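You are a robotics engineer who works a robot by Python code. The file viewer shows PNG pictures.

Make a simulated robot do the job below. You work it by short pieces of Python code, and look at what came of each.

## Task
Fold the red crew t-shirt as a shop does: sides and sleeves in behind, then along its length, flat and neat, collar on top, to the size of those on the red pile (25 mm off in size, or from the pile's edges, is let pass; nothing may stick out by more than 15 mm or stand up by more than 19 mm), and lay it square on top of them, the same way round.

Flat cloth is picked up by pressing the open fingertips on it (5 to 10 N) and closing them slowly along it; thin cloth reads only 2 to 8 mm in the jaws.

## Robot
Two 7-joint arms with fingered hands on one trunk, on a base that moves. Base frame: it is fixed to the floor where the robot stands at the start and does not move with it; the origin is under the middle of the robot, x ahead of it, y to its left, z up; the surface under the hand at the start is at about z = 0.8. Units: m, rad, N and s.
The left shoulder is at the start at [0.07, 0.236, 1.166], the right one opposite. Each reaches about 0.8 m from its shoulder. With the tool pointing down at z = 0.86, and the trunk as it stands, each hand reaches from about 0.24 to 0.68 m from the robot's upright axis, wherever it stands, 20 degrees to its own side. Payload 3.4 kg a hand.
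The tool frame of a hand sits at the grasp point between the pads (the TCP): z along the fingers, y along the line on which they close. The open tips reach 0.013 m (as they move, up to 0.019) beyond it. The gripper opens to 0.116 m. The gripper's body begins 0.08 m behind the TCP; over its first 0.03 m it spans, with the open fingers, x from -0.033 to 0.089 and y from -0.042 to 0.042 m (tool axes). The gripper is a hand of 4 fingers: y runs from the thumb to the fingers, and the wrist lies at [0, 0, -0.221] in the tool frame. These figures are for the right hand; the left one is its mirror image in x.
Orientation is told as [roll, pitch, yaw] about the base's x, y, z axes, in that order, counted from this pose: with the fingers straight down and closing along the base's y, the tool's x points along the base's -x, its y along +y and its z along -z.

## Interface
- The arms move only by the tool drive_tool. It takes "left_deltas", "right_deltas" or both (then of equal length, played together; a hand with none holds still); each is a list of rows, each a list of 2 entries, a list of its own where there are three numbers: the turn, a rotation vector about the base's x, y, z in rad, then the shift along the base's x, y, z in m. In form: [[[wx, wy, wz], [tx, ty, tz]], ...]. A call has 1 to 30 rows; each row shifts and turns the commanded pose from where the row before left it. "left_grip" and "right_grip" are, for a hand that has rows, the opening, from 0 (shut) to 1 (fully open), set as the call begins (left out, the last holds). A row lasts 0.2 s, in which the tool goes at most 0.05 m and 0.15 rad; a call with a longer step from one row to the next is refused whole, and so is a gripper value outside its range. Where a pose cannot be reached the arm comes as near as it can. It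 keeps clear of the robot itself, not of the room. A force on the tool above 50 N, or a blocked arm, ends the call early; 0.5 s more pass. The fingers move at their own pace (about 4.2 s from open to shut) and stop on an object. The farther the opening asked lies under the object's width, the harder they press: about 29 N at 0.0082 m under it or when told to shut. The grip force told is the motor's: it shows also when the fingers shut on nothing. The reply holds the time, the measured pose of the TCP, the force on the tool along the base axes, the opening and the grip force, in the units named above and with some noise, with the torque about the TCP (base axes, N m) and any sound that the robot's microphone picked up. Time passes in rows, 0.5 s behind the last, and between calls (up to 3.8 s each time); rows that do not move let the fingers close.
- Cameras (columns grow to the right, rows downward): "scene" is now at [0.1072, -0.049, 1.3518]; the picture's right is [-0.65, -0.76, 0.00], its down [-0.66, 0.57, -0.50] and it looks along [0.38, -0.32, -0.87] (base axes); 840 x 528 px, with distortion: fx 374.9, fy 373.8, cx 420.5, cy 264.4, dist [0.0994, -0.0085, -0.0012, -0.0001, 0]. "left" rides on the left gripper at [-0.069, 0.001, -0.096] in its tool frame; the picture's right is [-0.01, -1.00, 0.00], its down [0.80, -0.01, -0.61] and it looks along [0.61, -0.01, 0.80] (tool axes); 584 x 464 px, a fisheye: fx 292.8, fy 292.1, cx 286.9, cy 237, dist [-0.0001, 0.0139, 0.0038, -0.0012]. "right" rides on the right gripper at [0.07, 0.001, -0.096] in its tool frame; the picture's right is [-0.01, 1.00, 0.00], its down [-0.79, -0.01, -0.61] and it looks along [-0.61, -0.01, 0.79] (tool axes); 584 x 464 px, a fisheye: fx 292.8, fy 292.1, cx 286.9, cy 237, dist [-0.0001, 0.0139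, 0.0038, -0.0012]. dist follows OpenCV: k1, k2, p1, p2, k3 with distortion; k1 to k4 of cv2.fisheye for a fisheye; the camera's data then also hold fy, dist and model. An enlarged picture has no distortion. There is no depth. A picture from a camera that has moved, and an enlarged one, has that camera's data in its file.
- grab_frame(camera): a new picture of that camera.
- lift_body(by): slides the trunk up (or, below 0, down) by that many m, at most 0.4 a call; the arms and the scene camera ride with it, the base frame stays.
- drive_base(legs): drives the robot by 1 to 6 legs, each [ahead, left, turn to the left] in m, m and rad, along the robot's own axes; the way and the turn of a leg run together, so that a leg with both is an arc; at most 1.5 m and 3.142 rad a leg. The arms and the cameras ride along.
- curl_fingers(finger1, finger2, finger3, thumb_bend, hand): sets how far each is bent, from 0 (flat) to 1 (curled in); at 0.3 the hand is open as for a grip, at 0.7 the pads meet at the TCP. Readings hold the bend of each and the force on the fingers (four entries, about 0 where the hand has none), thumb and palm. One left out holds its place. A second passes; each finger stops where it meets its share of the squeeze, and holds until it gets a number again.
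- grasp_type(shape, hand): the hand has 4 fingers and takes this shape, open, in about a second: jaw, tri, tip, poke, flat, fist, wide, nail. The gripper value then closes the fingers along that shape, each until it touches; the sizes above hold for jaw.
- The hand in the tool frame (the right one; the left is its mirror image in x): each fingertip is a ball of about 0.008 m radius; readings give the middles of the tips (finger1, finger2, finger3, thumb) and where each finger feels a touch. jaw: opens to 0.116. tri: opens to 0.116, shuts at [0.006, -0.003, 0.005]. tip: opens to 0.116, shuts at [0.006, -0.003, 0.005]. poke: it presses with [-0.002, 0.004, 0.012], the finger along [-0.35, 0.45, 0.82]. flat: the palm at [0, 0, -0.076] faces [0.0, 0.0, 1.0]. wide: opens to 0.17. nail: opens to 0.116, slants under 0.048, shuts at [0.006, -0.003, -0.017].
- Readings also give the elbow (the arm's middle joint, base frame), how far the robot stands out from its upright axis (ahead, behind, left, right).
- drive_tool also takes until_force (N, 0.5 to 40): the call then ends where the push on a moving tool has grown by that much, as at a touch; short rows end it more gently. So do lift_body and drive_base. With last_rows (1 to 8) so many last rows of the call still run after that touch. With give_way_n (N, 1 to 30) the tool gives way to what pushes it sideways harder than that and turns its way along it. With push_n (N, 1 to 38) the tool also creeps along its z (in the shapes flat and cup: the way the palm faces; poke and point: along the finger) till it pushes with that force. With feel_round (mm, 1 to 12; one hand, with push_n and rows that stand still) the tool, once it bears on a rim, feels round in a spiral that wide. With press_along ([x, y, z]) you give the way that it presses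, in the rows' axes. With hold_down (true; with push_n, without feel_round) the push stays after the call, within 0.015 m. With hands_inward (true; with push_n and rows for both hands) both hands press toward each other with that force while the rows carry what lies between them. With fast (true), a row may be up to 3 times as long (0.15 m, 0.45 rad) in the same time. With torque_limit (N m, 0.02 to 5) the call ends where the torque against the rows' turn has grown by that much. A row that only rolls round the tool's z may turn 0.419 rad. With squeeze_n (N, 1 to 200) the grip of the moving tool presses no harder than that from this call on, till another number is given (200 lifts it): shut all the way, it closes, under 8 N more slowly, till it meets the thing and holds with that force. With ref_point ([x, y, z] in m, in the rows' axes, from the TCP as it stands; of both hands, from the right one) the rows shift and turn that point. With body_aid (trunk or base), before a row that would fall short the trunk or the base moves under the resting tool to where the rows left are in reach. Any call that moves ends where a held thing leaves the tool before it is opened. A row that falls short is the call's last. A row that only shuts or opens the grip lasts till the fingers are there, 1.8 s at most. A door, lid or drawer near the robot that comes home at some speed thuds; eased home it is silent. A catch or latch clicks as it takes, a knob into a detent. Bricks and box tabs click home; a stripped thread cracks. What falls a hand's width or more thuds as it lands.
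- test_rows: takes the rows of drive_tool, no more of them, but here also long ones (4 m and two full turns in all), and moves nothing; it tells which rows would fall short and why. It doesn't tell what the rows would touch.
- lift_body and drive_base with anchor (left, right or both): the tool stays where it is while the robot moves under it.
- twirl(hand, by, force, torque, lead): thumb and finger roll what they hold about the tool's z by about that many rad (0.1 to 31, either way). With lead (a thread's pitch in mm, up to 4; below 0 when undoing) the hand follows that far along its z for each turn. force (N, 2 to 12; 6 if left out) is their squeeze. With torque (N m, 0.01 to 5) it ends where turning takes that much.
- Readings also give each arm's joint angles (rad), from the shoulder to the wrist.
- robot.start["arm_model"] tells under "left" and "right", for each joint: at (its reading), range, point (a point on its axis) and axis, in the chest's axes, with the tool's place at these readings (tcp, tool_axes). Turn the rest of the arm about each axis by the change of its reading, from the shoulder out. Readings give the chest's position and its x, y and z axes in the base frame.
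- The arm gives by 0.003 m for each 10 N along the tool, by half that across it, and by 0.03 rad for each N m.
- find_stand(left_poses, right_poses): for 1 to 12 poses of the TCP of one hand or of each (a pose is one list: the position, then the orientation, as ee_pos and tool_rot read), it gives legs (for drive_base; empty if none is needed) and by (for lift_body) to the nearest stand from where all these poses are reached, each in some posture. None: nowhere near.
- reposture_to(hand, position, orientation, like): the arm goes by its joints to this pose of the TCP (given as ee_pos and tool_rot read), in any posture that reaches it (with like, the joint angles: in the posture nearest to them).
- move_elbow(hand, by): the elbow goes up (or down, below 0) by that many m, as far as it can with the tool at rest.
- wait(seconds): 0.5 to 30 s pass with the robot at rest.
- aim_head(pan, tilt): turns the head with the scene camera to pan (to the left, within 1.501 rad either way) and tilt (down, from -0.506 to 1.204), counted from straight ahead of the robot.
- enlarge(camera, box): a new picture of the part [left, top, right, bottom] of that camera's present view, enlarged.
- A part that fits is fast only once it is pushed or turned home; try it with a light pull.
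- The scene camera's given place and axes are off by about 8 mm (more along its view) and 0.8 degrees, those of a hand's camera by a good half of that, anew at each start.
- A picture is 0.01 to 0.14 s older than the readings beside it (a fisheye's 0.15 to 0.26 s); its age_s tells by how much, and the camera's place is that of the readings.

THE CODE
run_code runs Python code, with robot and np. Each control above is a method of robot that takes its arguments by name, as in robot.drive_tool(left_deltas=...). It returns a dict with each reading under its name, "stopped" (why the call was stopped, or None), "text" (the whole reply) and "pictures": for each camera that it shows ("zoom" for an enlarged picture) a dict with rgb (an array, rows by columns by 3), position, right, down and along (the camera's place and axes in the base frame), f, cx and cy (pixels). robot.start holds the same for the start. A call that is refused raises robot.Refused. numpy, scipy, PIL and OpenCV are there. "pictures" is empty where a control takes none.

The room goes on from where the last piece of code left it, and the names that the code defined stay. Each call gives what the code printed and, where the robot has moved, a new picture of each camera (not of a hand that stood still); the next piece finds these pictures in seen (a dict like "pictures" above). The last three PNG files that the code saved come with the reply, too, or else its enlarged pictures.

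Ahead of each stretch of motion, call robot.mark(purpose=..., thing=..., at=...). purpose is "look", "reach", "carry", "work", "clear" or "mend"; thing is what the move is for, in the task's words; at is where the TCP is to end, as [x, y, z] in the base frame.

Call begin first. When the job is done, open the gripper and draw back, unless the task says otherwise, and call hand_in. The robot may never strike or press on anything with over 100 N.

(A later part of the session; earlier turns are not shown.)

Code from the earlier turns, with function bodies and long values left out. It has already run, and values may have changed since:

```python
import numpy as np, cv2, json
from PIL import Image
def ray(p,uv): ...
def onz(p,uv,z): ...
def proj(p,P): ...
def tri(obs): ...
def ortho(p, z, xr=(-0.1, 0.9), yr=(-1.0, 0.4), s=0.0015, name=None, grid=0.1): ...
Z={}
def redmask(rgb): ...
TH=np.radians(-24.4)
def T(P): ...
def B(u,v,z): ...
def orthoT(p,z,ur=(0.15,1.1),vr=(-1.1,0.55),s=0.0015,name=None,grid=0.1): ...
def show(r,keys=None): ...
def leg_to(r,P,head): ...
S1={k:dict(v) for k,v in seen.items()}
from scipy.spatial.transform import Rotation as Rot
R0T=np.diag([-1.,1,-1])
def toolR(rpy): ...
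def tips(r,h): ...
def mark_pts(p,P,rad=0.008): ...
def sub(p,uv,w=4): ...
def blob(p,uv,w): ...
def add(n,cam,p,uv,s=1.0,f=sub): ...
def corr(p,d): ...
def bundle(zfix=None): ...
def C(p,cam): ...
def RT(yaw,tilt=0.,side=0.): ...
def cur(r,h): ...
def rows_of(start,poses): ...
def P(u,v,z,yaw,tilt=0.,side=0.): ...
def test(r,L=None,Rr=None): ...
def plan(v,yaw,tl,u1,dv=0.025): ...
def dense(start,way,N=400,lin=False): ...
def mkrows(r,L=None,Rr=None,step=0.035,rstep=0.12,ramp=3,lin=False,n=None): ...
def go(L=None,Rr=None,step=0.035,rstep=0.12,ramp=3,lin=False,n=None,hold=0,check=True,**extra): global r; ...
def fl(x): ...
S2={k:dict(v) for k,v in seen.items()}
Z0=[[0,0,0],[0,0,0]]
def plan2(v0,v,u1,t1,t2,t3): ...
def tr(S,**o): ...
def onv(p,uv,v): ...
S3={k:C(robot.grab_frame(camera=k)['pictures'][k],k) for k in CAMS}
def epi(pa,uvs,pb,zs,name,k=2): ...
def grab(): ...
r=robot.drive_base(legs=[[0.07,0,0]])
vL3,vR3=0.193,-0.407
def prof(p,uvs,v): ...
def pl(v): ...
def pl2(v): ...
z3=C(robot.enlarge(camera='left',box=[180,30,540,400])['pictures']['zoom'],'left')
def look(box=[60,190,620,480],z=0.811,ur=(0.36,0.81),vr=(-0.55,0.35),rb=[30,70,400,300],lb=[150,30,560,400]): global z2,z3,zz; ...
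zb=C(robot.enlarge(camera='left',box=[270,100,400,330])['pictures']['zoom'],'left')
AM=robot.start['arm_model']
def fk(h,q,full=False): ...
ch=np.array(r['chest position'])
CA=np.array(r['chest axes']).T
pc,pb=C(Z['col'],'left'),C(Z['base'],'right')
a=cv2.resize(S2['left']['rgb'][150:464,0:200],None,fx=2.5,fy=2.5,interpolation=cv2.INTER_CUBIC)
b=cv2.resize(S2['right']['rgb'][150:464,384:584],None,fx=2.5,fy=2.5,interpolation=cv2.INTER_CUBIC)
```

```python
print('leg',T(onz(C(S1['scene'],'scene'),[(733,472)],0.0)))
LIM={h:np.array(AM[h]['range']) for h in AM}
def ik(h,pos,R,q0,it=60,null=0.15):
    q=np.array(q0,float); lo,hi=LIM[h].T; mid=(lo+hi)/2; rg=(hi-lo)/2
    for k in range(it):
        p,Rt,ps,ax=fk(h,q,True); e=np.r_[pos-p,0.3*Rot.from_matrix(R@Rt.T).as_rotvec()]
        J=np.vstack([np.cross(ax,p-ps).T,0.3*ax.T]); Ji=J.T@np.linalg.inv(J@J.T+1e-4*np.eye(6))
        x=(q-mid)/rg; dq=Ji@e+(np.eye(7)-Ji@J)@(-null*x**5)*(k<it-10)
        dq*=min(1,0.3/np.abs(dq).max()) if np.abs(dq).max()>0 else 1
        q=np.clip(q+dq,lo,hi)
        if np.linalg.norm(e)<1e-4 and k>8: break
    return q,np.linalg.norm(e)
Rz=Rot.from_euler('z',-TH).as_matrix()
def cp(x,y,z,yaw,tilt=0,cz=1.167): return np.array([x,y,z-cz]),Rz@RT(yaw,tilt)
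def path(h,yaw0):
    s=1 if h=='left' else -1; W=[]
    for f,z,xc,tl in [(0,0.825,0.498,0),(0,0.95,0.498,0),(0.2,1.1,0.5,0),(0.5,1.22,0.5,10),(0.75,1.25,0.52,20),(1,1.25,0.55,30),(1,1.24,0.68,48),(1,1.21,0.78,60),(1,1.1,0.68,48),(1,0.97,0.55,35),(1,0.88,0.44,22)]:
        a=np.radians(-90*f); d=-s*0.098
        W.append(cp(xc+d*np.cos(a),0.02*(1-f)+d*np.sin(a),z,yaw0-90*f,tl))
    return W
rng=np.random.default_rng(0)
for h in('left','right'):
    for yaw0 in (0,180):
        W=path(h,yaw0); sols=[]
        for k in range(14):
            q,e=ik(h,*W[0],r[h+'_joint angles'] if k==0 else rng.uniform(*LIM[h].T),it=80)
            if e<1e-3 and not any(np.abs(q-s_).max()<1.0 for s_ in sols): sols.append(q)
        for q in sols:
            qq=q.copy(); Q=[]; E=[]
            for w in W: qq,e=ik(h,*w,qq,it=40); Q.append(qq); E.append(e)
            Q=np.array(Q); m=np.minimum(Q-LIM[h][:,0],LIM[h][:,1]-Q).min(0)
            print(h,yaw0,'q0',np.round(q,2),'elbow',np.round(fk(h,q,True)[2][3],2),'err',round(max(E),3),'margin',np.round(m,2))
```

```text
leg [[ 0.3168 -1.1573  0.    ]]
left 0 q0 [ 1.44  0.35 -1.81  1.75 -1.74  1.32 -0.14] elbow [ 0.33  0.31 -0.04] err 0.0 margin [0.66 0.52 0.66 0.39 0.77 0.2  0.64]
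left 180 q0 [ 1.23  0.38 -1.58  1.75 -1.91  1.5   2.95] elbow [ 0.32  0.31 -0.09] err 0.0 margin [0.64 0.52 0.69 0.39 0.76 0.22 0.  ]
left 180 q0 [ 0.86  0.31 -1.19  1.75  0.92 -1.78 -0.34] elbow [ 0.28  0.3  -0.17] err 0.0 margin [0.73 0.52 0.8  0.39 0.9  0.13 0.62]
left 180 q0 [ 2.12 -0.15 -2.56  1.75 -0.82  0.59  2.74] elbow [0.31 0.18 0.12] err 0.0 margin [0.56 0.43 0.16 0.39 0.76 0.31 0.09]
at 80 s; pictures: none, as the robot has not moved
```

```python
UB=0.16
def path(h,yaw0):
    s=1 if h=='left' else -1; W=[]; x0=0.567-UB
    for f,z,xc,tl in [(0,0.825,x0,0),(0,0.95,x0,0),(0.2,1.1,x0+0.02,0),(0.5,1.22,x0+0.05,10),(0.75,1.25,0.5,20),(1,1.25,0.55,30),(1,1.24,0.68,48),(1,1.21,0.79,62),(1,1.1,0.68,48),(1,0.97,0.55,35),(1,0.88,0.45,22)]:
        a=np.radians(-90*f); d=-s*0.098
        W.append(cp(xc+d*np.cos(a),0.02*(1-f)+d*np.sin(a),z,yaw0-90*f,tl))
    return W
SOL={}
for h in('left','right'):
    for yaw0 in (0,180):
        W=path(h,yaw0); sols=[]
        for k in range(16):
            q,e=ik(h,*W[0],r[h+'_joint angles'] if k==0 else rng.uniform(*LIM[h].T),it=80)
            if e<1e-3 and not any(np.abs(q-s_).max()<1.0 for s_ in sols): sols.append(q)
        SOL[h,yaw0]=sols
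        for q in sols:
            qq=q.copy(); Q=[]; E=[]
            for w in W: qq,e=ik(h,*w,qq,it=40); Q.append(qq); E.append(e)
            Q=np.array(Q); m=np.minimum(Q-LIM[h][:,0],LIM[h][:,1]-Q).min(0)
            print(h,yaw0,'q0',np.round(q,2),'elbow',np.round(fk(h,q,True)[2][3],2),'err',round(max(E),3),'margin',np.round(m,2))
```

```text
left 0 q0 [ 1.42  0.39 -1.84  2.06 -1.85  1.35  0.15] elbow [ 0.33  0.32 -0.05] err 0.0 margin [0.66 0.49 0.66 0.36 0.79 0.18 0.63]
left 0 q0 [ 0.69  0.36 -1.21  2.06  0.82 -1.89  2.99] elbow [ 0.25  0.31 -0.2 ] err 0.069 margin [0.69 0.5  0.86 0.36 0.79 0.   0.  ]
left 0 q0 [ 2.39 -0.4  -2.56  2.06 -0.51  0.29 -0.4 ] elbow [0.25 0.12 0.16] err 0.0 margin [0.61 0.44 0.23 0.36 0.79 0.24 0.63]
left 180 q0 [ 0.88  0.41 -1.37  2.06  0.96 -1.76 -0.04] elbow [ 0.27  0.32 -0.16] err 0.0 margin [0.72 0.5  0.81 0.36 0.84 0.12 0.61]
left 180 q0 [ 1.76  0.24 -2.13  2.06 -1.64  1.03 -2.92] elbow [0.34 0.28 0.04] err 0.761 margin [0.54 0.44 0.   0.36 1.17 0.   0.  ]
right 0 q0 [ 0.78 -0.17 -0.68  1.11  0.37 -1.83 -0.85] elbow [ 0.27 -0.17 -0.17] err 0.0 margin [0.76 0.31 0.87 0.42 1.11 0.11 1.53]
right 0 q0 [ 1.45  0.06 -1.81  1.12 -1.57  1.3   2.64] elbow [ 0.34 -0.22 -0.04] err 0.392 margin [0.   0.   0.   0.42 1.25 0.32 0.  ]
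right 180 q0 [ 1.48  0.05 -1.85  1.12 -1.53  1.27 -0.5 ] elbow [ 0.34 -0.22 -0.03] err 0.0 margin [0.65 0.46 0.69 0.42 0.77 0.23 1.46]
right 180 q0 [ 0.7  -0.3  -0.48  1.11  0.1  -1.86  2.15] elbow [ 0.25 -0.14 -0.18] err 0.439 margin [0.   0.02 0.   0.23 0.   0.02 0.  ]
right 180 q0 [ 1.55  0.02 -1.98  1.11  1.74 -1.2   2.63] elbow [ 0.34 -0.21 -0.01] err 0.439 margin [0.   0.02 0.   0.23 0.   0.29 0.  ]
at 80 s; pictures: none, as the robot has not moved
```

```python
robot.mark(purpose='clear',thing='red crew t-shirt',at=fl(B(0.47,-0.38,0.97)))
go([P(0.432,0.192,0.842,90,15),P(0.462,0.187,0.85,90,18)],[P(0.44,vR3,0.88,90,12),P(0.47,-0.38,0.97,90,5)],step=0.03,ramp=2,hold=1,right_grip=0.43)
print(T(tips(r,'left')))
look(box=[100,190,620,480],rb=None,lb=[160,60,420,340])
za=C(robot.enlarge(camera='scene',box=[110,330,290,470])['pictures']['zoom'],'scene'); Image.fromarray(za['rgb']).save('b.png')
```

```text
rows 9
t 82.1 stopped None base [0.018, -0.1263, -0.429] chest z 1.1668
left T [0.4622 0.1876 0.8501] rot [-0.311, 0.005, 1.147] F [-0.7, -0.6, -0.1] gap 0.0419 ff 0.1 q [1.433, 1.473, -1.833, 2.334, -2.136, 1.11, 1.007]
right T [ 0.4705 -0.3802  0.97  ] rot [-0.087, -0.002, 1.141] F [0.3, -0.1, -0.2] gap 0.0502 ff 0.1 q [-0.417, 2.208, 0.339, 2.197, 1.911, -1.061, -2.334]
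[[0.4373 0.2068 0.8367]
 [0.4361 0.1692 0.8381]
 [0.4912 0.1683 0.8554]
 [0.4906 0.2058 0.8533]]
at 82 s; pictures: scene, right, left, a.png, c.png, b.png
```

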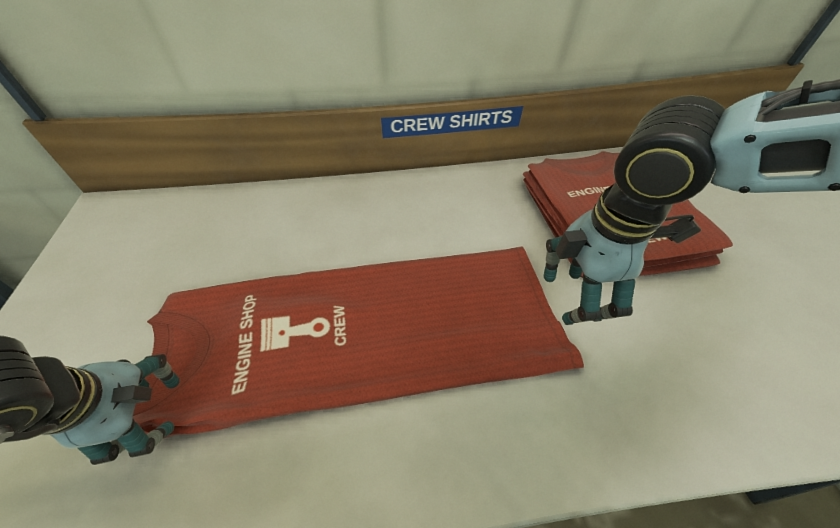

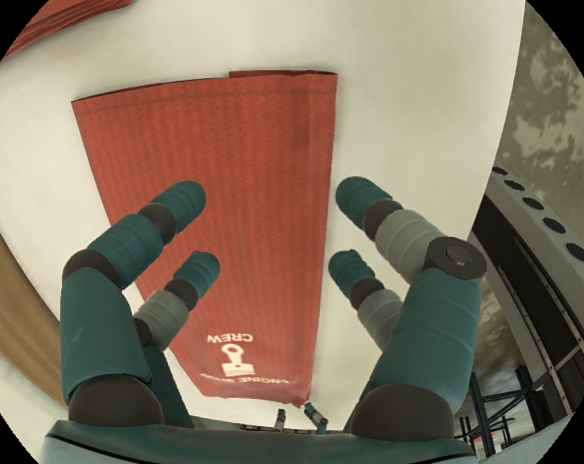

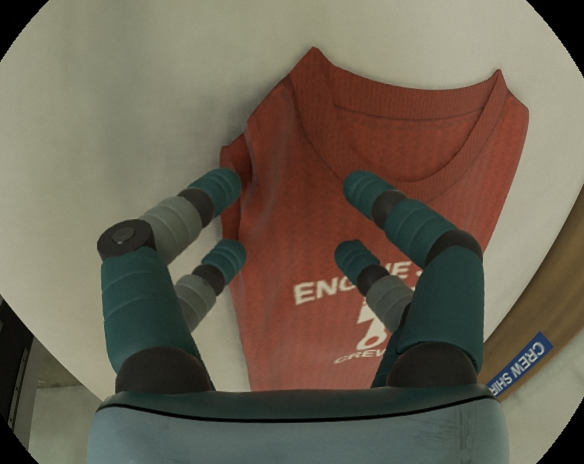

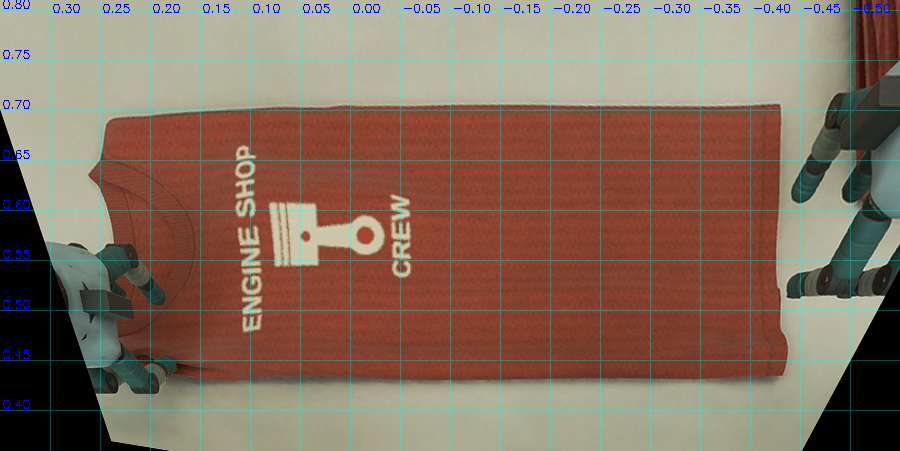

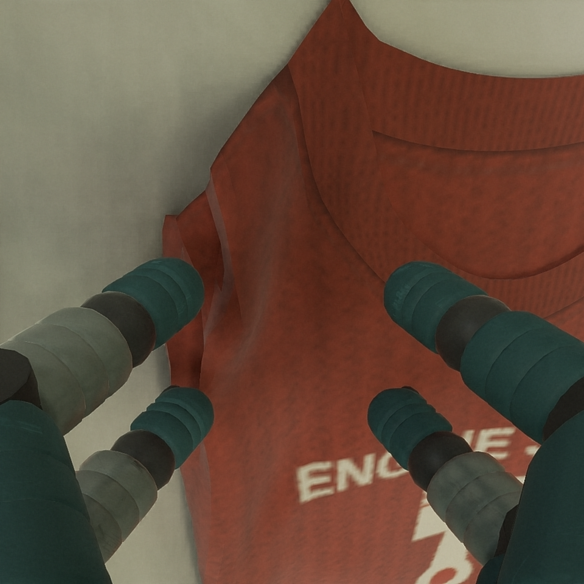

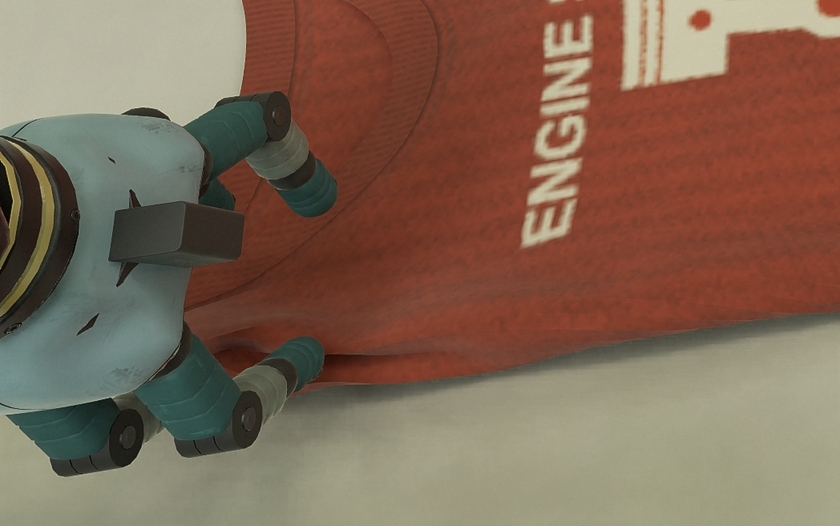

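```python
for n,a_,b_ in [('upper',(275,125),(212,168)),('lower',(219,184),(165,215)),('valley',(275,160),(208,190))]:
    x,e=tri([(zb,a_),(z3,b_)]); print(n,T(x),e)
S11=grab()
zr=C(robot.enlarge(camera='right',box=[260,360,350,440])['pictures']['zoom'],'right')
zh=C(robot.enlarge(camera='right',box=[200,50,360,150])['pictures']['zoom'],'right')
print('hem near corner',tr(S11,scene=(583,367),right=(337,73)),'flap1 edge',T(onz(S11['right'],(230,72),0.805)),'far',tr(S11,scene=(523,247),right=(72,101)))
print('collar far',tr(S11,scene=(148,320),left=(500,69)),'far corner',tr(S11,scene=(170,293),left=(528,110)))
```

```text
upper [0.4595 0.2193 0.7898] [0.0005, 0.0005]
lower [0.4433 0.2113 0.8012] [0.0, 0.0]
valley [0.4558 0.2161 0.8005] [0.0008, 0.0008]
hem near corner (array([ 0.4356, -0.4312,  0.8101]), [0.0003, 0.0003]) flap1 edge [[ 0.5263 -0.4325  0.805 ]] far (array([ 0.7056, -0.4308,  0.8097]), [0.0002, 0.0002])
collar far (array([0.6445, 0.2676, 0.8031]), [0.0009, 0.0009]) far corner (array([0.6909, 0.2417, 0.8122]), [0.0002, 0.0002])
at 82 s; pictures: 137_zoom.png, 138_zoom.png
```

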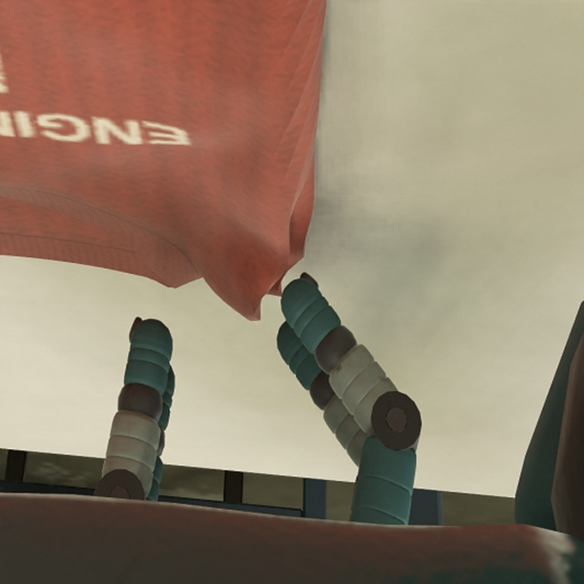

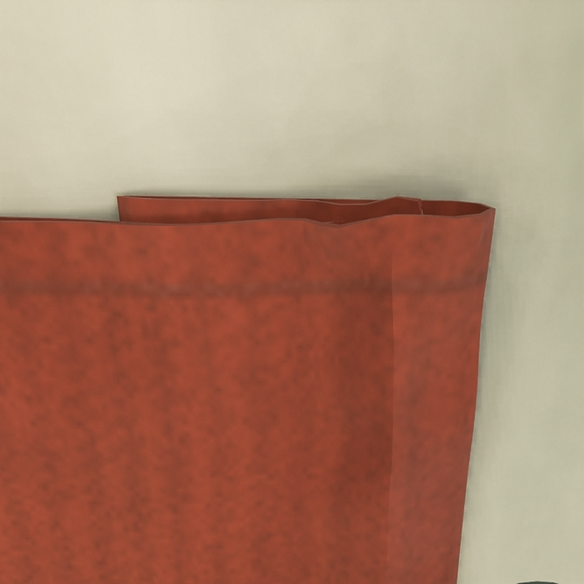

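```python
for n,a_,b_ in [('upper',(212,168),(259,320)),('lower',(165,215),(281,295))]:
    x,e=tri([(z3,a_),(zr,b_)]); print(n,T(x),e)
print(T(onz(z3,[(165,260),(170,385),(180,480)],0.812)))
print(T(onz(za,[(330,385),(400,385),(500,368)],0.81)),T(onz(za,[(330,354),(400,355)],0.825)))
```

```text
upper [0.4528 0.2291 0.8245] [0.0004, 0.0004]
lower [0.4429 0.2175 0.8188] [0.0011, 0.0011]
[[0.4408 0.2029 0.812 ]
 [0.4369 0.1607 0.812 ]
 [0.435  0.1162 0.812 ]]
[[0.435  0.1699 0.81  ]
 [0.4309 0.1441 0.81  ]
 [0.4313 0.1083 0.81  ]] [[0.4405 0.1646 0.825 ]
 [0.4359 0.1391 0.825 ]]
at 82 s; pictures: none, as the robot has not moved
```

```python
robot.mark(purpose='work',thing='red crew t-shirt, smooth the pleat at the shoulder',at=fl(B(0.45,0.187,0.828)))
kw=mkrows(r,[P(0.468,0.187,0.840,90,19),P(0.468,0.187,0.822,90,19)],step=0.005,ramp=1)
r=robot.drive_tool(**kw,until_force=3); show(r); print(T(tips(r,'left')))
z3=C(robot.enlarge(camera='left',box=[160,60,420,340])['pictures']['zoom'],'left')
zr=C(robot.enlarge(camera='right',box=[260,360,350,440])['pictures']['zoom'],'right')
```

```text
t 84.3 stopped stopped in row 8 (left hand): the force on the tool changed by as much as was asked; the commanded pose now lies on the row's line, as far along as the tool got base [0.018, -0.1263, -0.429] chest z 1.1669
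left T [0.468  0.1866 0.8277] rot [-0.33, -0.002, 1.147] F [-1.6, 0.2, 1.8] gap 0.0413 ff 0.1 q [1.382, 1.426, -1.861, 2.288, -2.224, 1.058, 1.054]
right T [ 0.4706 -0.3802  0.9698] rot [-0.089, -0.002, 1.141] F [0.3, 0.4, 0.0] gap 0.0502 ff 0.0 q [-0.417, 2.208, 0.339, 2.197, 1.909, -1.059, -2.334]
[[0.4425 0.2046 0.8156]
 [0.4427 0.1669 0.8138]
 [0.4969 0.1673 0.8334]
 [0.4964 0.2048 0.8315]]
at 84 s; pictures: scene, left, 140_zoom.png, 141_zoom.png
```

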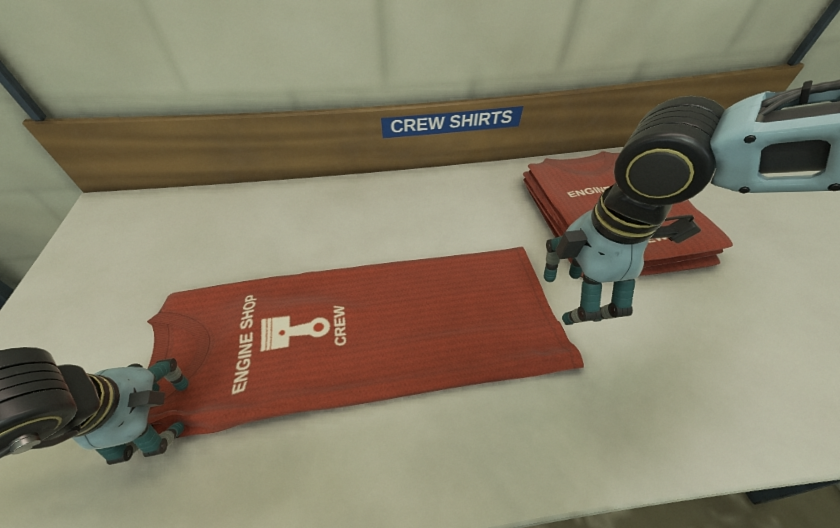

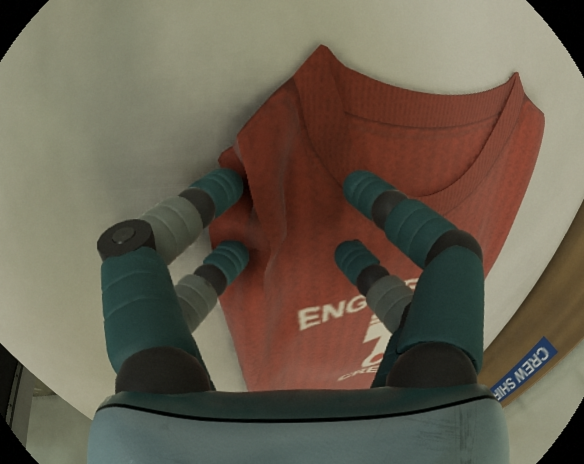

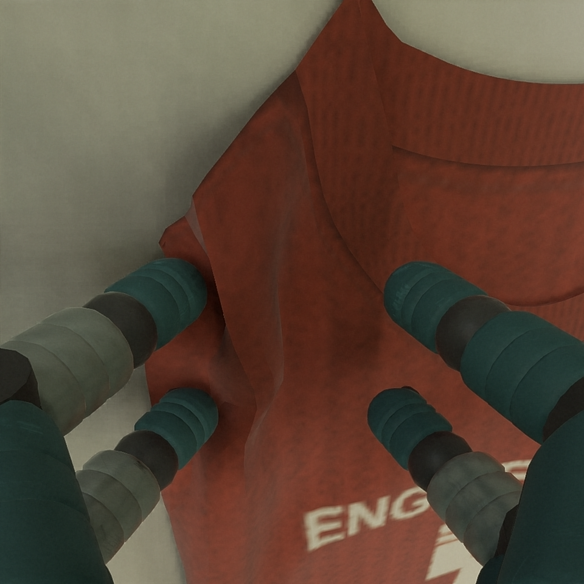

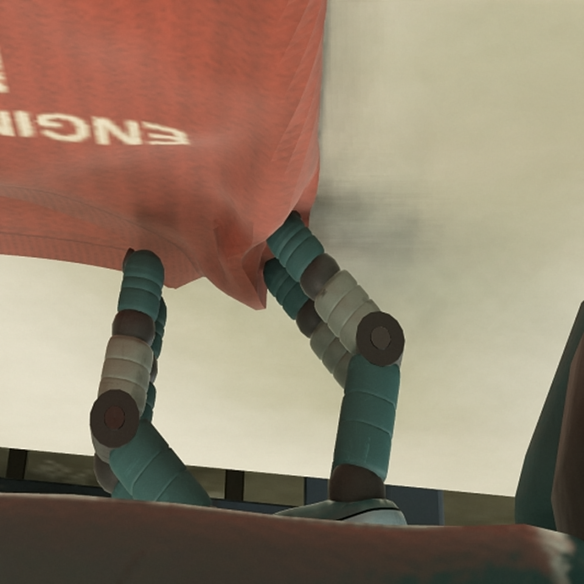

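```python
go([P(0.448,0.187,0.827,90,19)],step=0.005,ramp=1,hold=1)
z3=C(robot.enlarge(camera='left',box=[160,60,420,340])['pictures']['zoom'],'left')
zr=C(robot.enlarge(camera='right',box=[260,360,350,440])['pictures']['zoom'],'right')
```

```text
rows 7
t 86.0 stopped None base [0.018, -0.1263, -0.429] chest z 1.1669
left T [0.4478 0.187  0.8262] rot [-0.33, -0.002, 1.138] F [-0.2, -0.1, -0.4] gap 0.0413 ff 0.0 q [1.358, 1.484, -1.871, 2.354, -2.271, 1.052, 1.066]
right T [ 0.4704 -0.3803  0.9698] rot [-0.089, -0.002, 1.141] F [0.2, 0.1, -0.3] gap 0.0502 ff 0.0 q [-0.417, 2.208, 0.337, 2.197, 1.909, -1.059, -2.334]
at 86 s; pictures: scene, left, 145_zoom.png, 146_zoom.png
```

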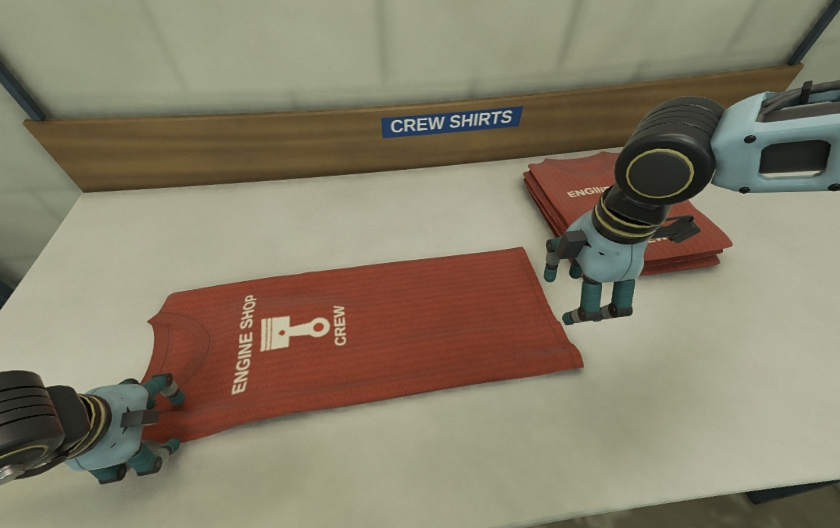

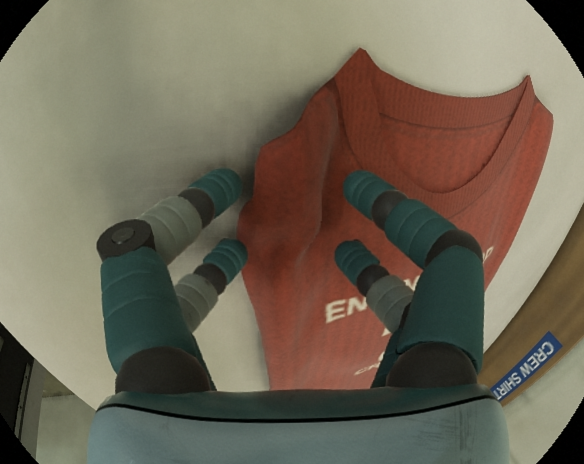

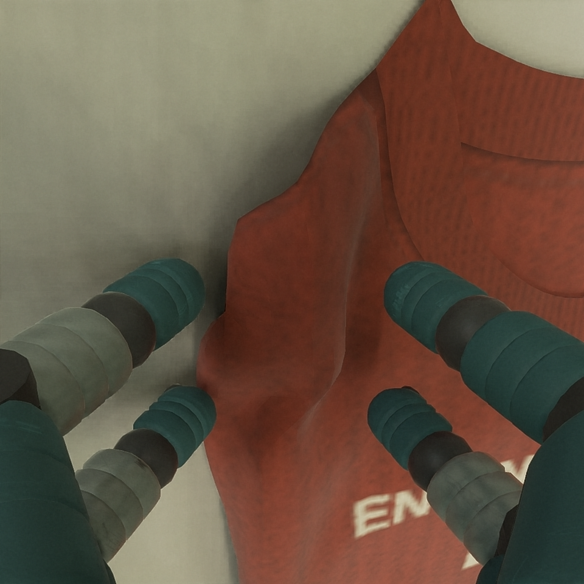

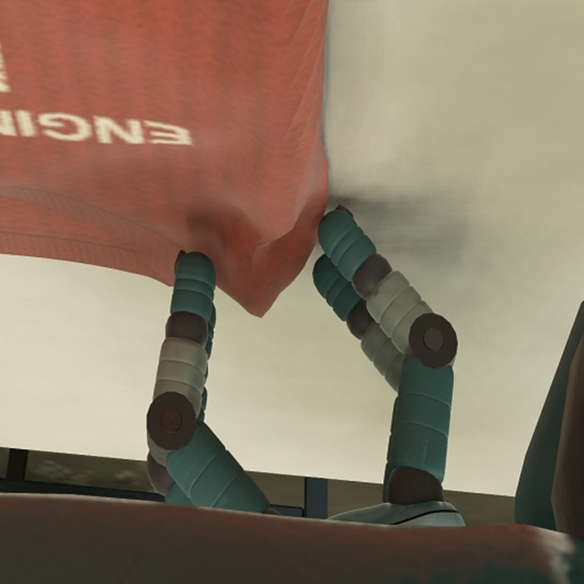

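```python
vf=-0.0865
robot.mark(purpose='reach',thing='red crew t-shirt, middle of its length at both edges',at=fl(B(0.478,vf,0.825)))
go([P(0.445,0.18,0.87,88,14),P(0.42,0.08,0.93,50,0)],step=0.035,ramp=2,left_grip=0.45)
r=robot.drive_base(legs=[leg_to(r,B(0.16,-0.1076,0),TH)]); show(r)
def rpy(R): return fl(Rot.from_matrix(R@R0T).as_euler('xyz'))
ch=np.array(r['chest position']); CA=np.array(r['chest axes']).T
pos,R_=P(0.64,-0.18,0.93,180)
q,e=ik('right',CA.T@(pos-ch),CA.T@R_,[1.55,0.3,-1.85,1.3,-1.53,1.3,-0.5]); print(q,e,rpy(R_))
try:
    r=robot.reposture_to(hand='right',position=fl(pos),orientation=rpy(R_),like=fl(q)); show(r)
except robot.Refused as ex: print('refused',ex)
```

```text
rows 10
t 88.5 stopped None base [0.018, -0.1263, -0.429] chest z 1.1679
left T [0.42   0.0798 0.9307] rot [-0.002, -0.002, 0.452] F [0.0, 0.5, -0.6] gap 0.0521 ff 0.0 q [1.604, 1.082, -1.662, 2.323, -1.604, 1.513, 0.55]
right T [ 0.4703 -0.3807  0.9697] rot [-0.089, -0.002, 1.141] F [-0.2, -0.1, 0.1] gap 0.0502 ff 0.1 q [-0.417, 2.208, 0.335, 2.199, 1.906, -1.058, -2.332]
t 90.3 stopped None base [0.0982, -0.1624, -0.421] chest z 1.1679
left T [0.5099 0.0814 0.931 ] rot [-0.003, 0.0, 0.457] F [0.0, -0.5, -0.5] gap 0.0521 ff 0.1 q [1.604, 1.086, -1.662, 2.323, -1.604, 1.511, 0.548]
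right T [ 0.5618 -0.3792  0.9702] rot [-0.089, -0.002, 1.145] F [0.5, -0.1, 0.3] gap 0.0502 ff 0.1 q [-0.417, 2.208, 0.335, 2.201, 1.906, -1.058, -2.33]
[ 1.6886  0.4707 -1.768   1.6105 -1.4692  1.4229 -0.4473] 9.426218130475433e-06 [0.0, 0.0, 2.7157323161031766]
t 94.2 stopped None base [0.0981, -0.1624, -0.421] chest z 1.1669
left T [0.5107 0.0821 0.9304] rot [-0.003, 0.002, 0.457] F [-0.2, -0.5, -0.2] gap 0.0521 ff 0.0 q [1.606, 1.086, -1.66, 2.325, -1.6, 1.515, 0.55]
right T [ 0.6402 -0.1797  0.9301] rot [0.004, -0.002, 2.718] F [-0.1, 0.0, 0.1] gap 0.0505 ff 0.0 q [1.676, 0.473, -1.744, 1.623, -1.485, 1.445, -0.435]
at 94 s; pictures: scene, right, left
```

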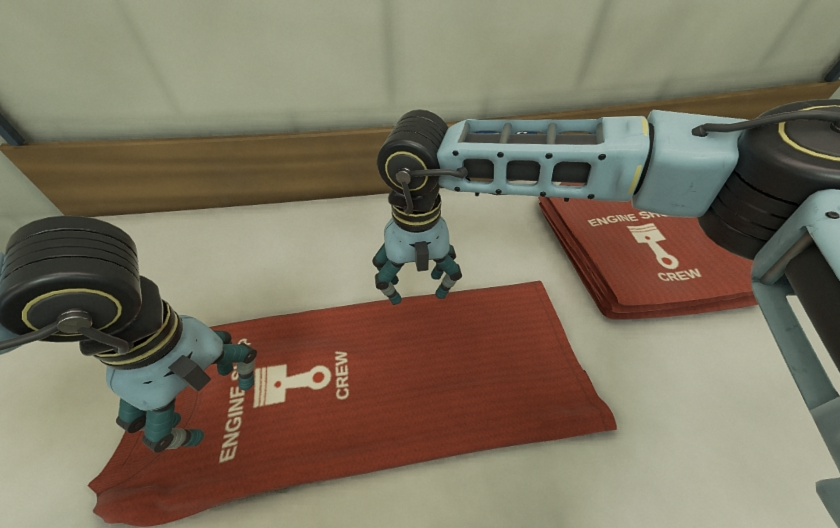

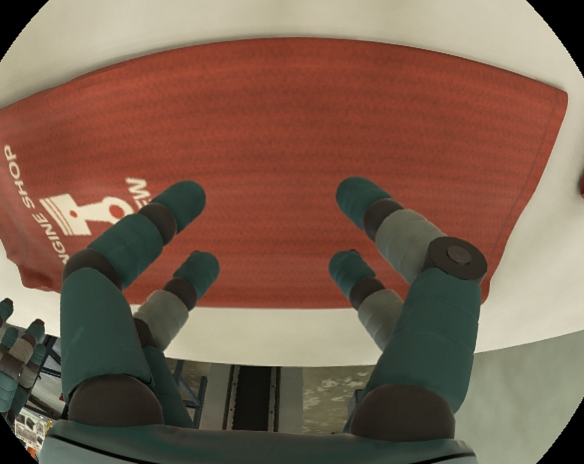

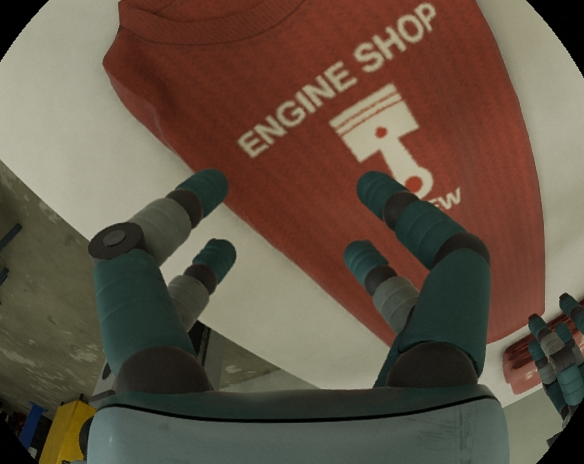

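```python
S12=grab()
a=orthoT(S12['scene'],0.811,ur=(0.36,0.78),vr=(-0.55,0.35),s=0.001,grid=0.05)
b=orthoT(S12['right'],0.811,ur=(0.36,0.78),vr=(-0.55,0.35),s=0.001,grid=0.05)
Image.fromarray(np.vstack([a,b])).save('a.png')
print('collar near',tr(S12,scene=(88,486),left=(119,2)),'ring',tr(S12,scene=(319,377),right=(117,214)),'hem far',tr(S12,scene=(541,281),right=(568,94)))
uL,uR=0.478,0.660; vc=-0.1076
def pair(f,uc,v,z,tl,half=0.091):
    a=np.radians(-90*f); d=np.array([np.cos(a),np.sin(a)])*half
    return P(uc-d[0],v-d[1],z,0-90*f,tl),P(uc+d[0],v+d[1],z,180-90*f,tl)
W=[pair(0,0.569,vf,0.86,0),pair(0,0.569,vf,0.822,0),pair(0,0.569,vf,1.0,0),pair(0,0.569,vf,1.2,0),pair(0.5,0.6,vc,1.25,10),pair(1,0.70,vc,1.25,30),pair(1,0.85,vc,1.24,50),pair(1,0.955,vc,1.21,65),pair(1,0.8,vc,1.06,45),pair(1,0.68,vc,0.94,30),pair(1,0.61,vc,0.88,20),pair(1,0.57,vc,0.9,15)]
t=test(r,[w[0] for w in W],[w[1] for w in W])
```

```text
collar near (array([0.4882, 0.2637, 0.7958]), [0.0002, 0.0002]) ring (array([ 0.5776, -0.0158,  0.8036]), [0.0012, 0.0012]) hem far (array([ 0.7117, -0.4362,  0.8133]), [0.0082, 0.0082])
every row is in reach
left fingertips at the last pose, as now bent (base frame): [[0.535, -0.282, 0.905], [0.551, -0.248, 0.904], [0.491, -0.221, 0.887], [0.476, -0.254, 0.886]]
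right fingertips at the last pose, as now bent (base frame): [[0.401, -0.421, 0.887], [0.417, -0.387, 0.887], [0.475, -0.413, 0.905], [0.459, -0.447, 0.905]]
at 94 s; pictures: scene, a.png
```

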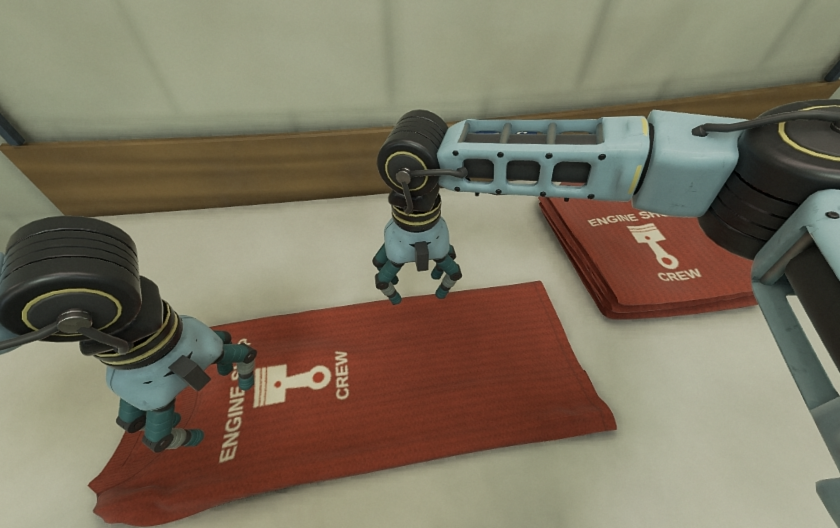

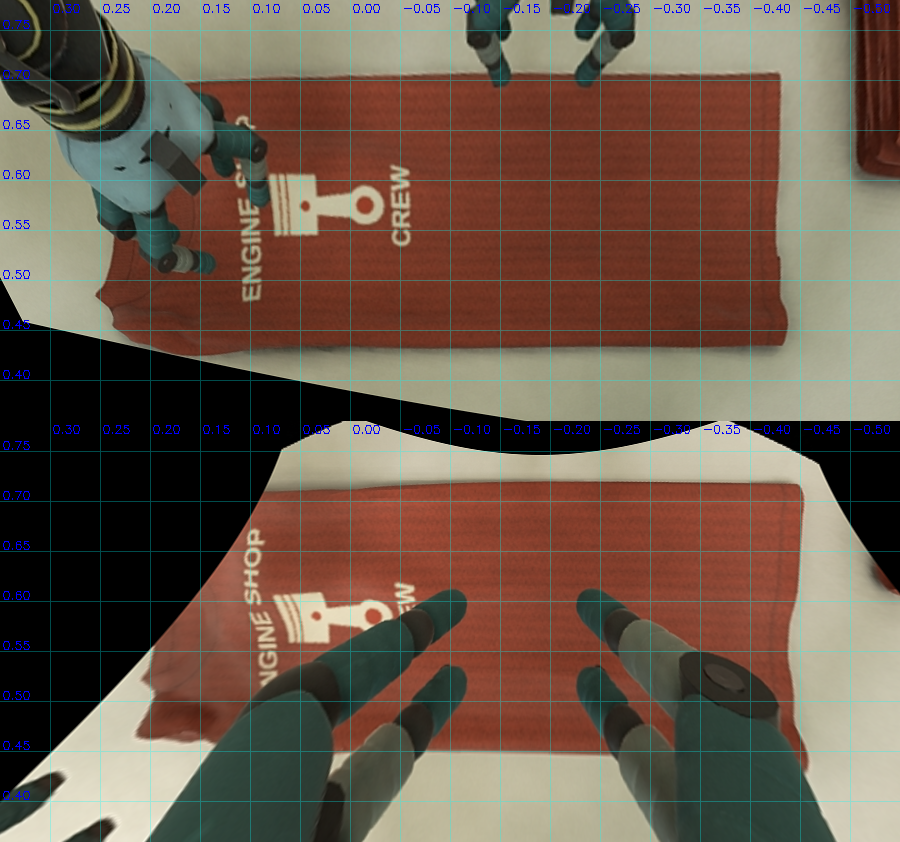

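```python
print(S12['right']['age_s'])
a_,b_=pair(0,0.569,vf,0.855,0)
go([P(0.485,-0.04,0.895,12),a_],[P(0.655,-0.11,0.885,180),b_],step=0.03,ramp=2,hold=2,left_grip=0.45,right_grip=0.45)
S13=grab()
a=orthoT(S13['scene'],0.811,ur=(0.38,0.76),vr=(-0.55,0.35),s=0.001,grid=0.05)
b=orthoT(S13['right'],0.811,ur=(0.38,0.76),vr=(-0.55,0.35),s=0.001,grid=0.05)
c=orthoT(S13['left'],0.811,ur=(0.38,0.6),vr=(-0.55,0.35),s=0.001,grid=0.05)
Image.fromarray(np.vstack([a,b,c])).save('a.png')
```

```text
0.235
rows 12
t 96.6 stopped None base [0.0981, -0.1624, -0.421] chest z 1.1658
left T [ 0.4775 -0.087   0.8551] rot [0.003, 0.002, -0.428] F [0.3, 0.4, 0.8] gap 0.0521 ff 0.1 q [1.47, 0.4, -1.778, 2.089, -1.777, 1.408, 0.141]
right T [ 0.6596 -0.0867  0.8547] rot [0.0, 0.002, 2.711] F [0.0, -0.6, 0.4] gap 0.0518 ff 0.0 q [1.517, 0.105, -1.785, 1.23, -1.552, 1.342, -0.435]
at 97 s; pictures: scene, right, left, a.png
```

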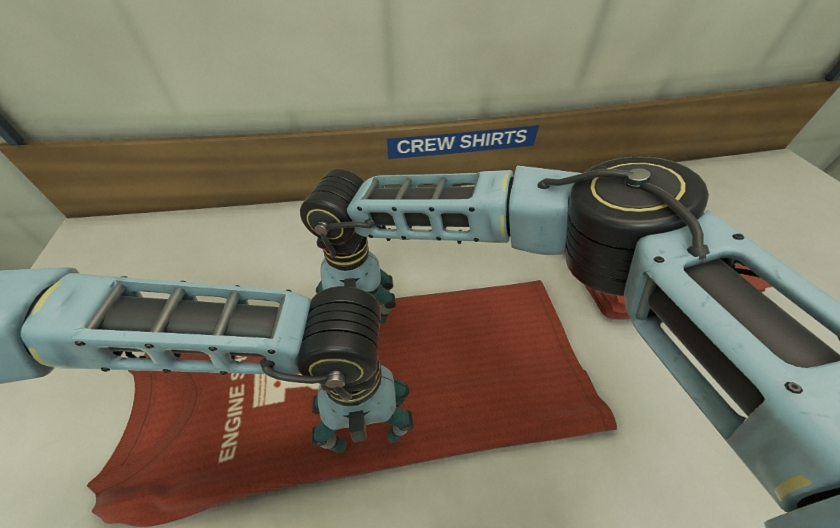

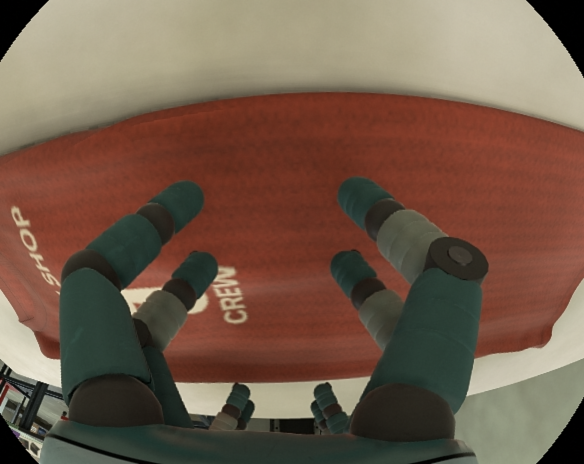

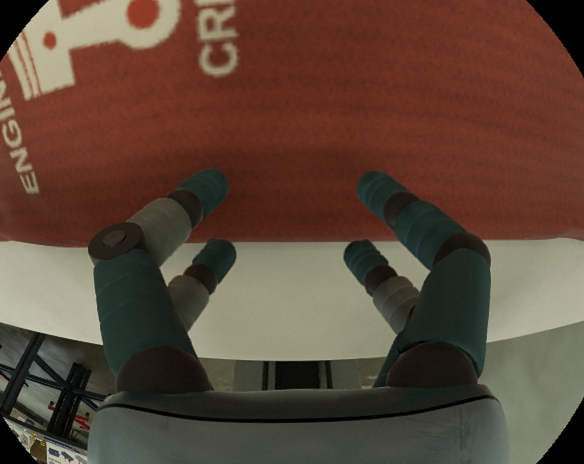

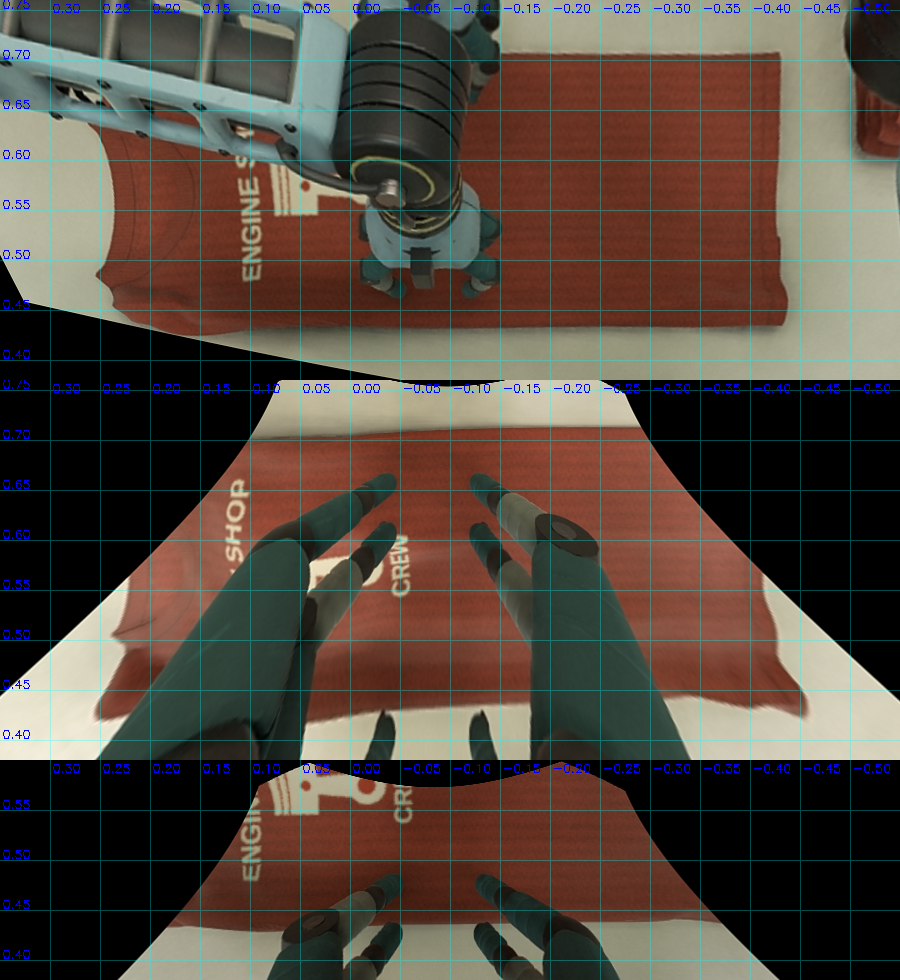

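```python
a_,b_=pair(0,0.570,vf,0.826,0)
kw=mkrows(r,[a_],[b_],step=0.012,ramp=1)
r=robot.drive_tool(**kw,until_force=5); show(r)
r=robot.drive_tool(left_deltas=[Z0]*6,right_deltas=[Z0]*6,push_n=8); show(r)
if min(r['left_ft_force'][2],r['right_ft_force'][2])>5:
    r=robot.drive_tool(left_deltas=[Z0]*11,right_deltas=[Z0]*11,push_n=8,left_grip=0,right_grip=0); show(r); print(r['left_fingertips'],r['right_fingertips'])
robot.enlarge(camera='right',box=[160,80,380,400]); robot.enlarge(camera='left',box=[180,60,400,330])
```

```text
t 98.3 stopped None base [0.0982, -0.1624, -0.421] chest z 1.1658
left T [ 0.4793 -0.0867  0.826 ] rot [-0.007, -0.004, -0.426] F [0.0, 0.0, 0.0] gap 0.0521 ff 0.0 q [1.421, 0.398, -1.829, 2.058, -1.855, 1.354, 0.136]
right T [ 0.6609 -0.0864  0.8258] rot [0.0, 0.0, 2.719] F [0.3, -0.5, 0.6] gap 0.0518 ff 0.0 q [1.464, 0.08, -1.812, 1.176, -1.578, 1.3, -0.463]
t 100.1 stopped None base [0.0982, -0.1624, -0.421] chest z 1.166
left T [ 0.479  -0.0864  0.8167] rot [-0.005, -0.007, -0.428] F [1.1, 0.1, 8.7] gap 0.0521 ff 0.0 q [1.403, 0.393, -1.845, 2.04, -1.876, 1.342, 0.129]
right T [ 0.6608 -0.0864  0.8172] rot [-0.002, 0.004, 2.721] F [0.2, -0.6, 8.9] gap 0.0512 ff 0.0 q [1.447, 0.073, -1.819, 1.157, -1.587, 1.283, -0.473]
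t 105.0 stopped None base [0.0981, -0.1624, -0.421] chest z 1.1659
left T [ 0.4791 -0.0866  0.8176] rot [-0.009, -0.003, -0.428] F [0.3, 0.1, 8.7] gap 0.0033 ff 29.0 q [1.403, 0.394, -1.841, 2.04, -1.873, 1.34, 0.127]
right T [ 0.6603 -0.0859  0.8179] rot [-0.002, 0.0, 2.719] F [0.7, 0.5, 8.0] gap 0.0026 ff 29.0 q [1.447, 0.073, -1.817, 1.157, -1.583, 1.285, -0.473]
[[-0.0188, 0.0116, 0.0032], [0.0188, 0.0118, 0.0051], [0.0191, -0.0092, 0.0043], [-0.0187, -0.0075, 0.0044]] [[0.0189, 0.0112, 0.0042], [-0.0187, 0.0105, 0.0036], [-0.018, -0.0097, 0.0053], [0.0194, -0.0082, 0.0053]]
at 105 s; pictures: scene, right, left, 167_zoom.png, 168_zoom.png
```

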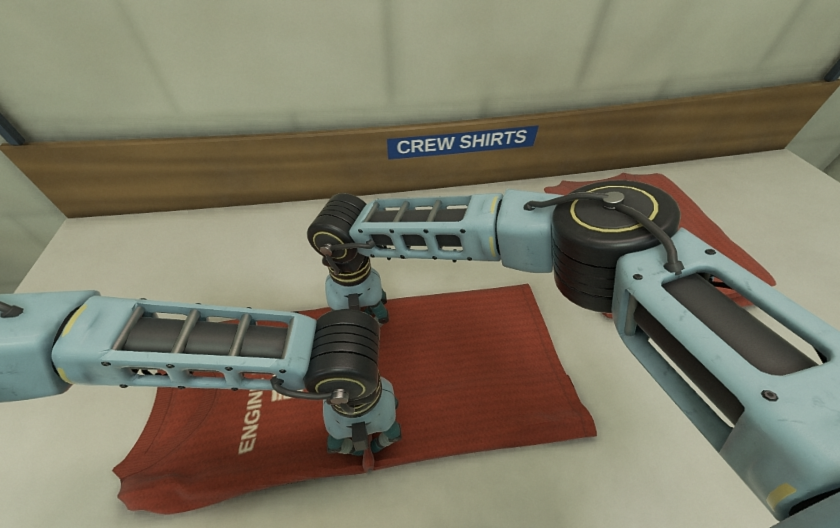

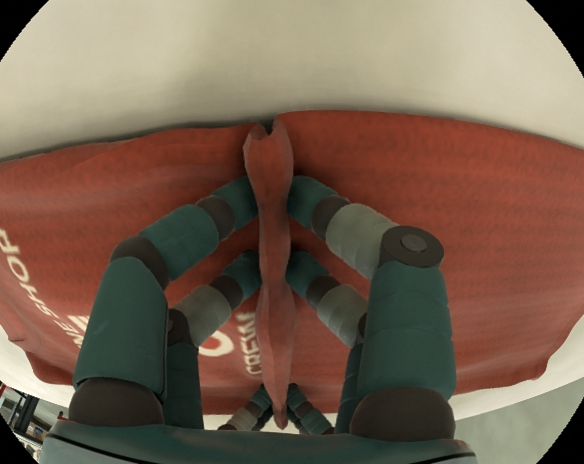

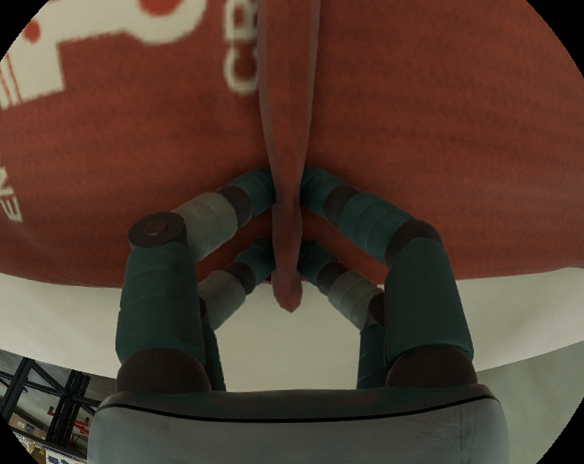

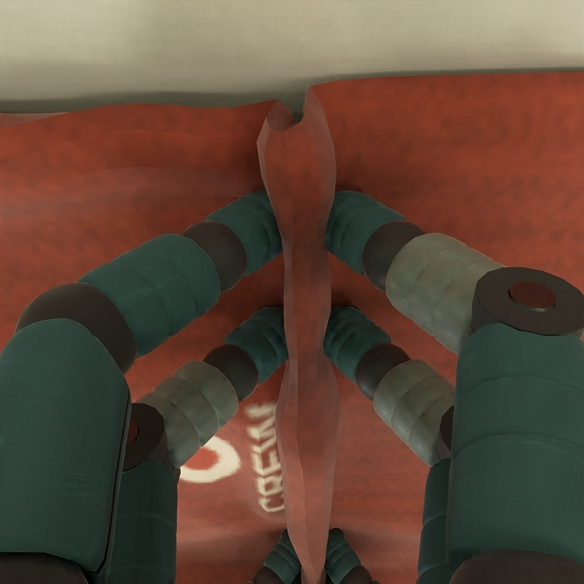

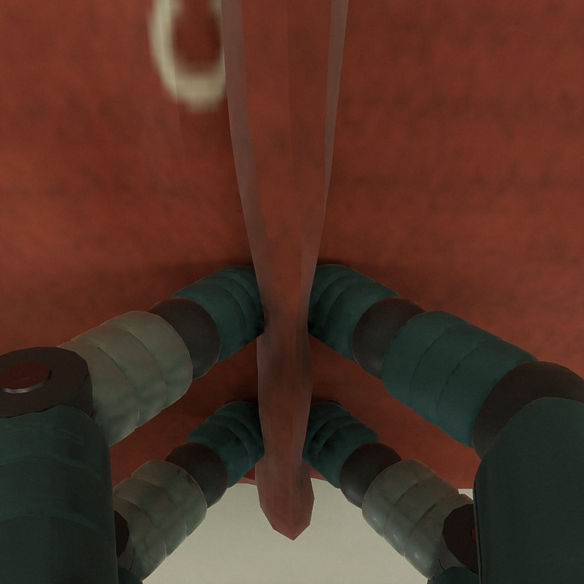

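```python
robot.mark(purpose='work',thing='red crew t-shirt, fold along its length',at=fl(B(0.479,vf,1.2)))
a_,b_=pair(0,0.570,vf,0.95,0,half=0.0915)
go([a_],[b_],step=0.018,ramp=2,hold=2)
robot.enlarge(camera='right',box=[100,60,480,420]); robot.enlarge(camera='scene',box=[180,280,600,528])
```

```text
rows 12
t 107.9 stopped None base [0.0981, -0.1624, -0.421] chest z 1.1658
left T [ 0.4792 -0.0862  0.9467] rot [0.009, 0.003, -0.419] F [-0.3, -0.2, -0.9] gap 0.0033 ff 28.6 q [1.604, 0.421, -1.587, 2.133, -1.546, 1.562, 0.147]
right T [ 0.662  -0.0868  0.9468] rot [0.0, 0.0, 2.721] F [-0.3, 0.5, -0.7] gap 0.0026 ff 28.6 q [1.66, 0.133, -1.681, 1.272, -1.461, 1.501, -0.443]
at 108 s; pictures: scene, right, left, 172_zoom.png, 173_zoom.png
```

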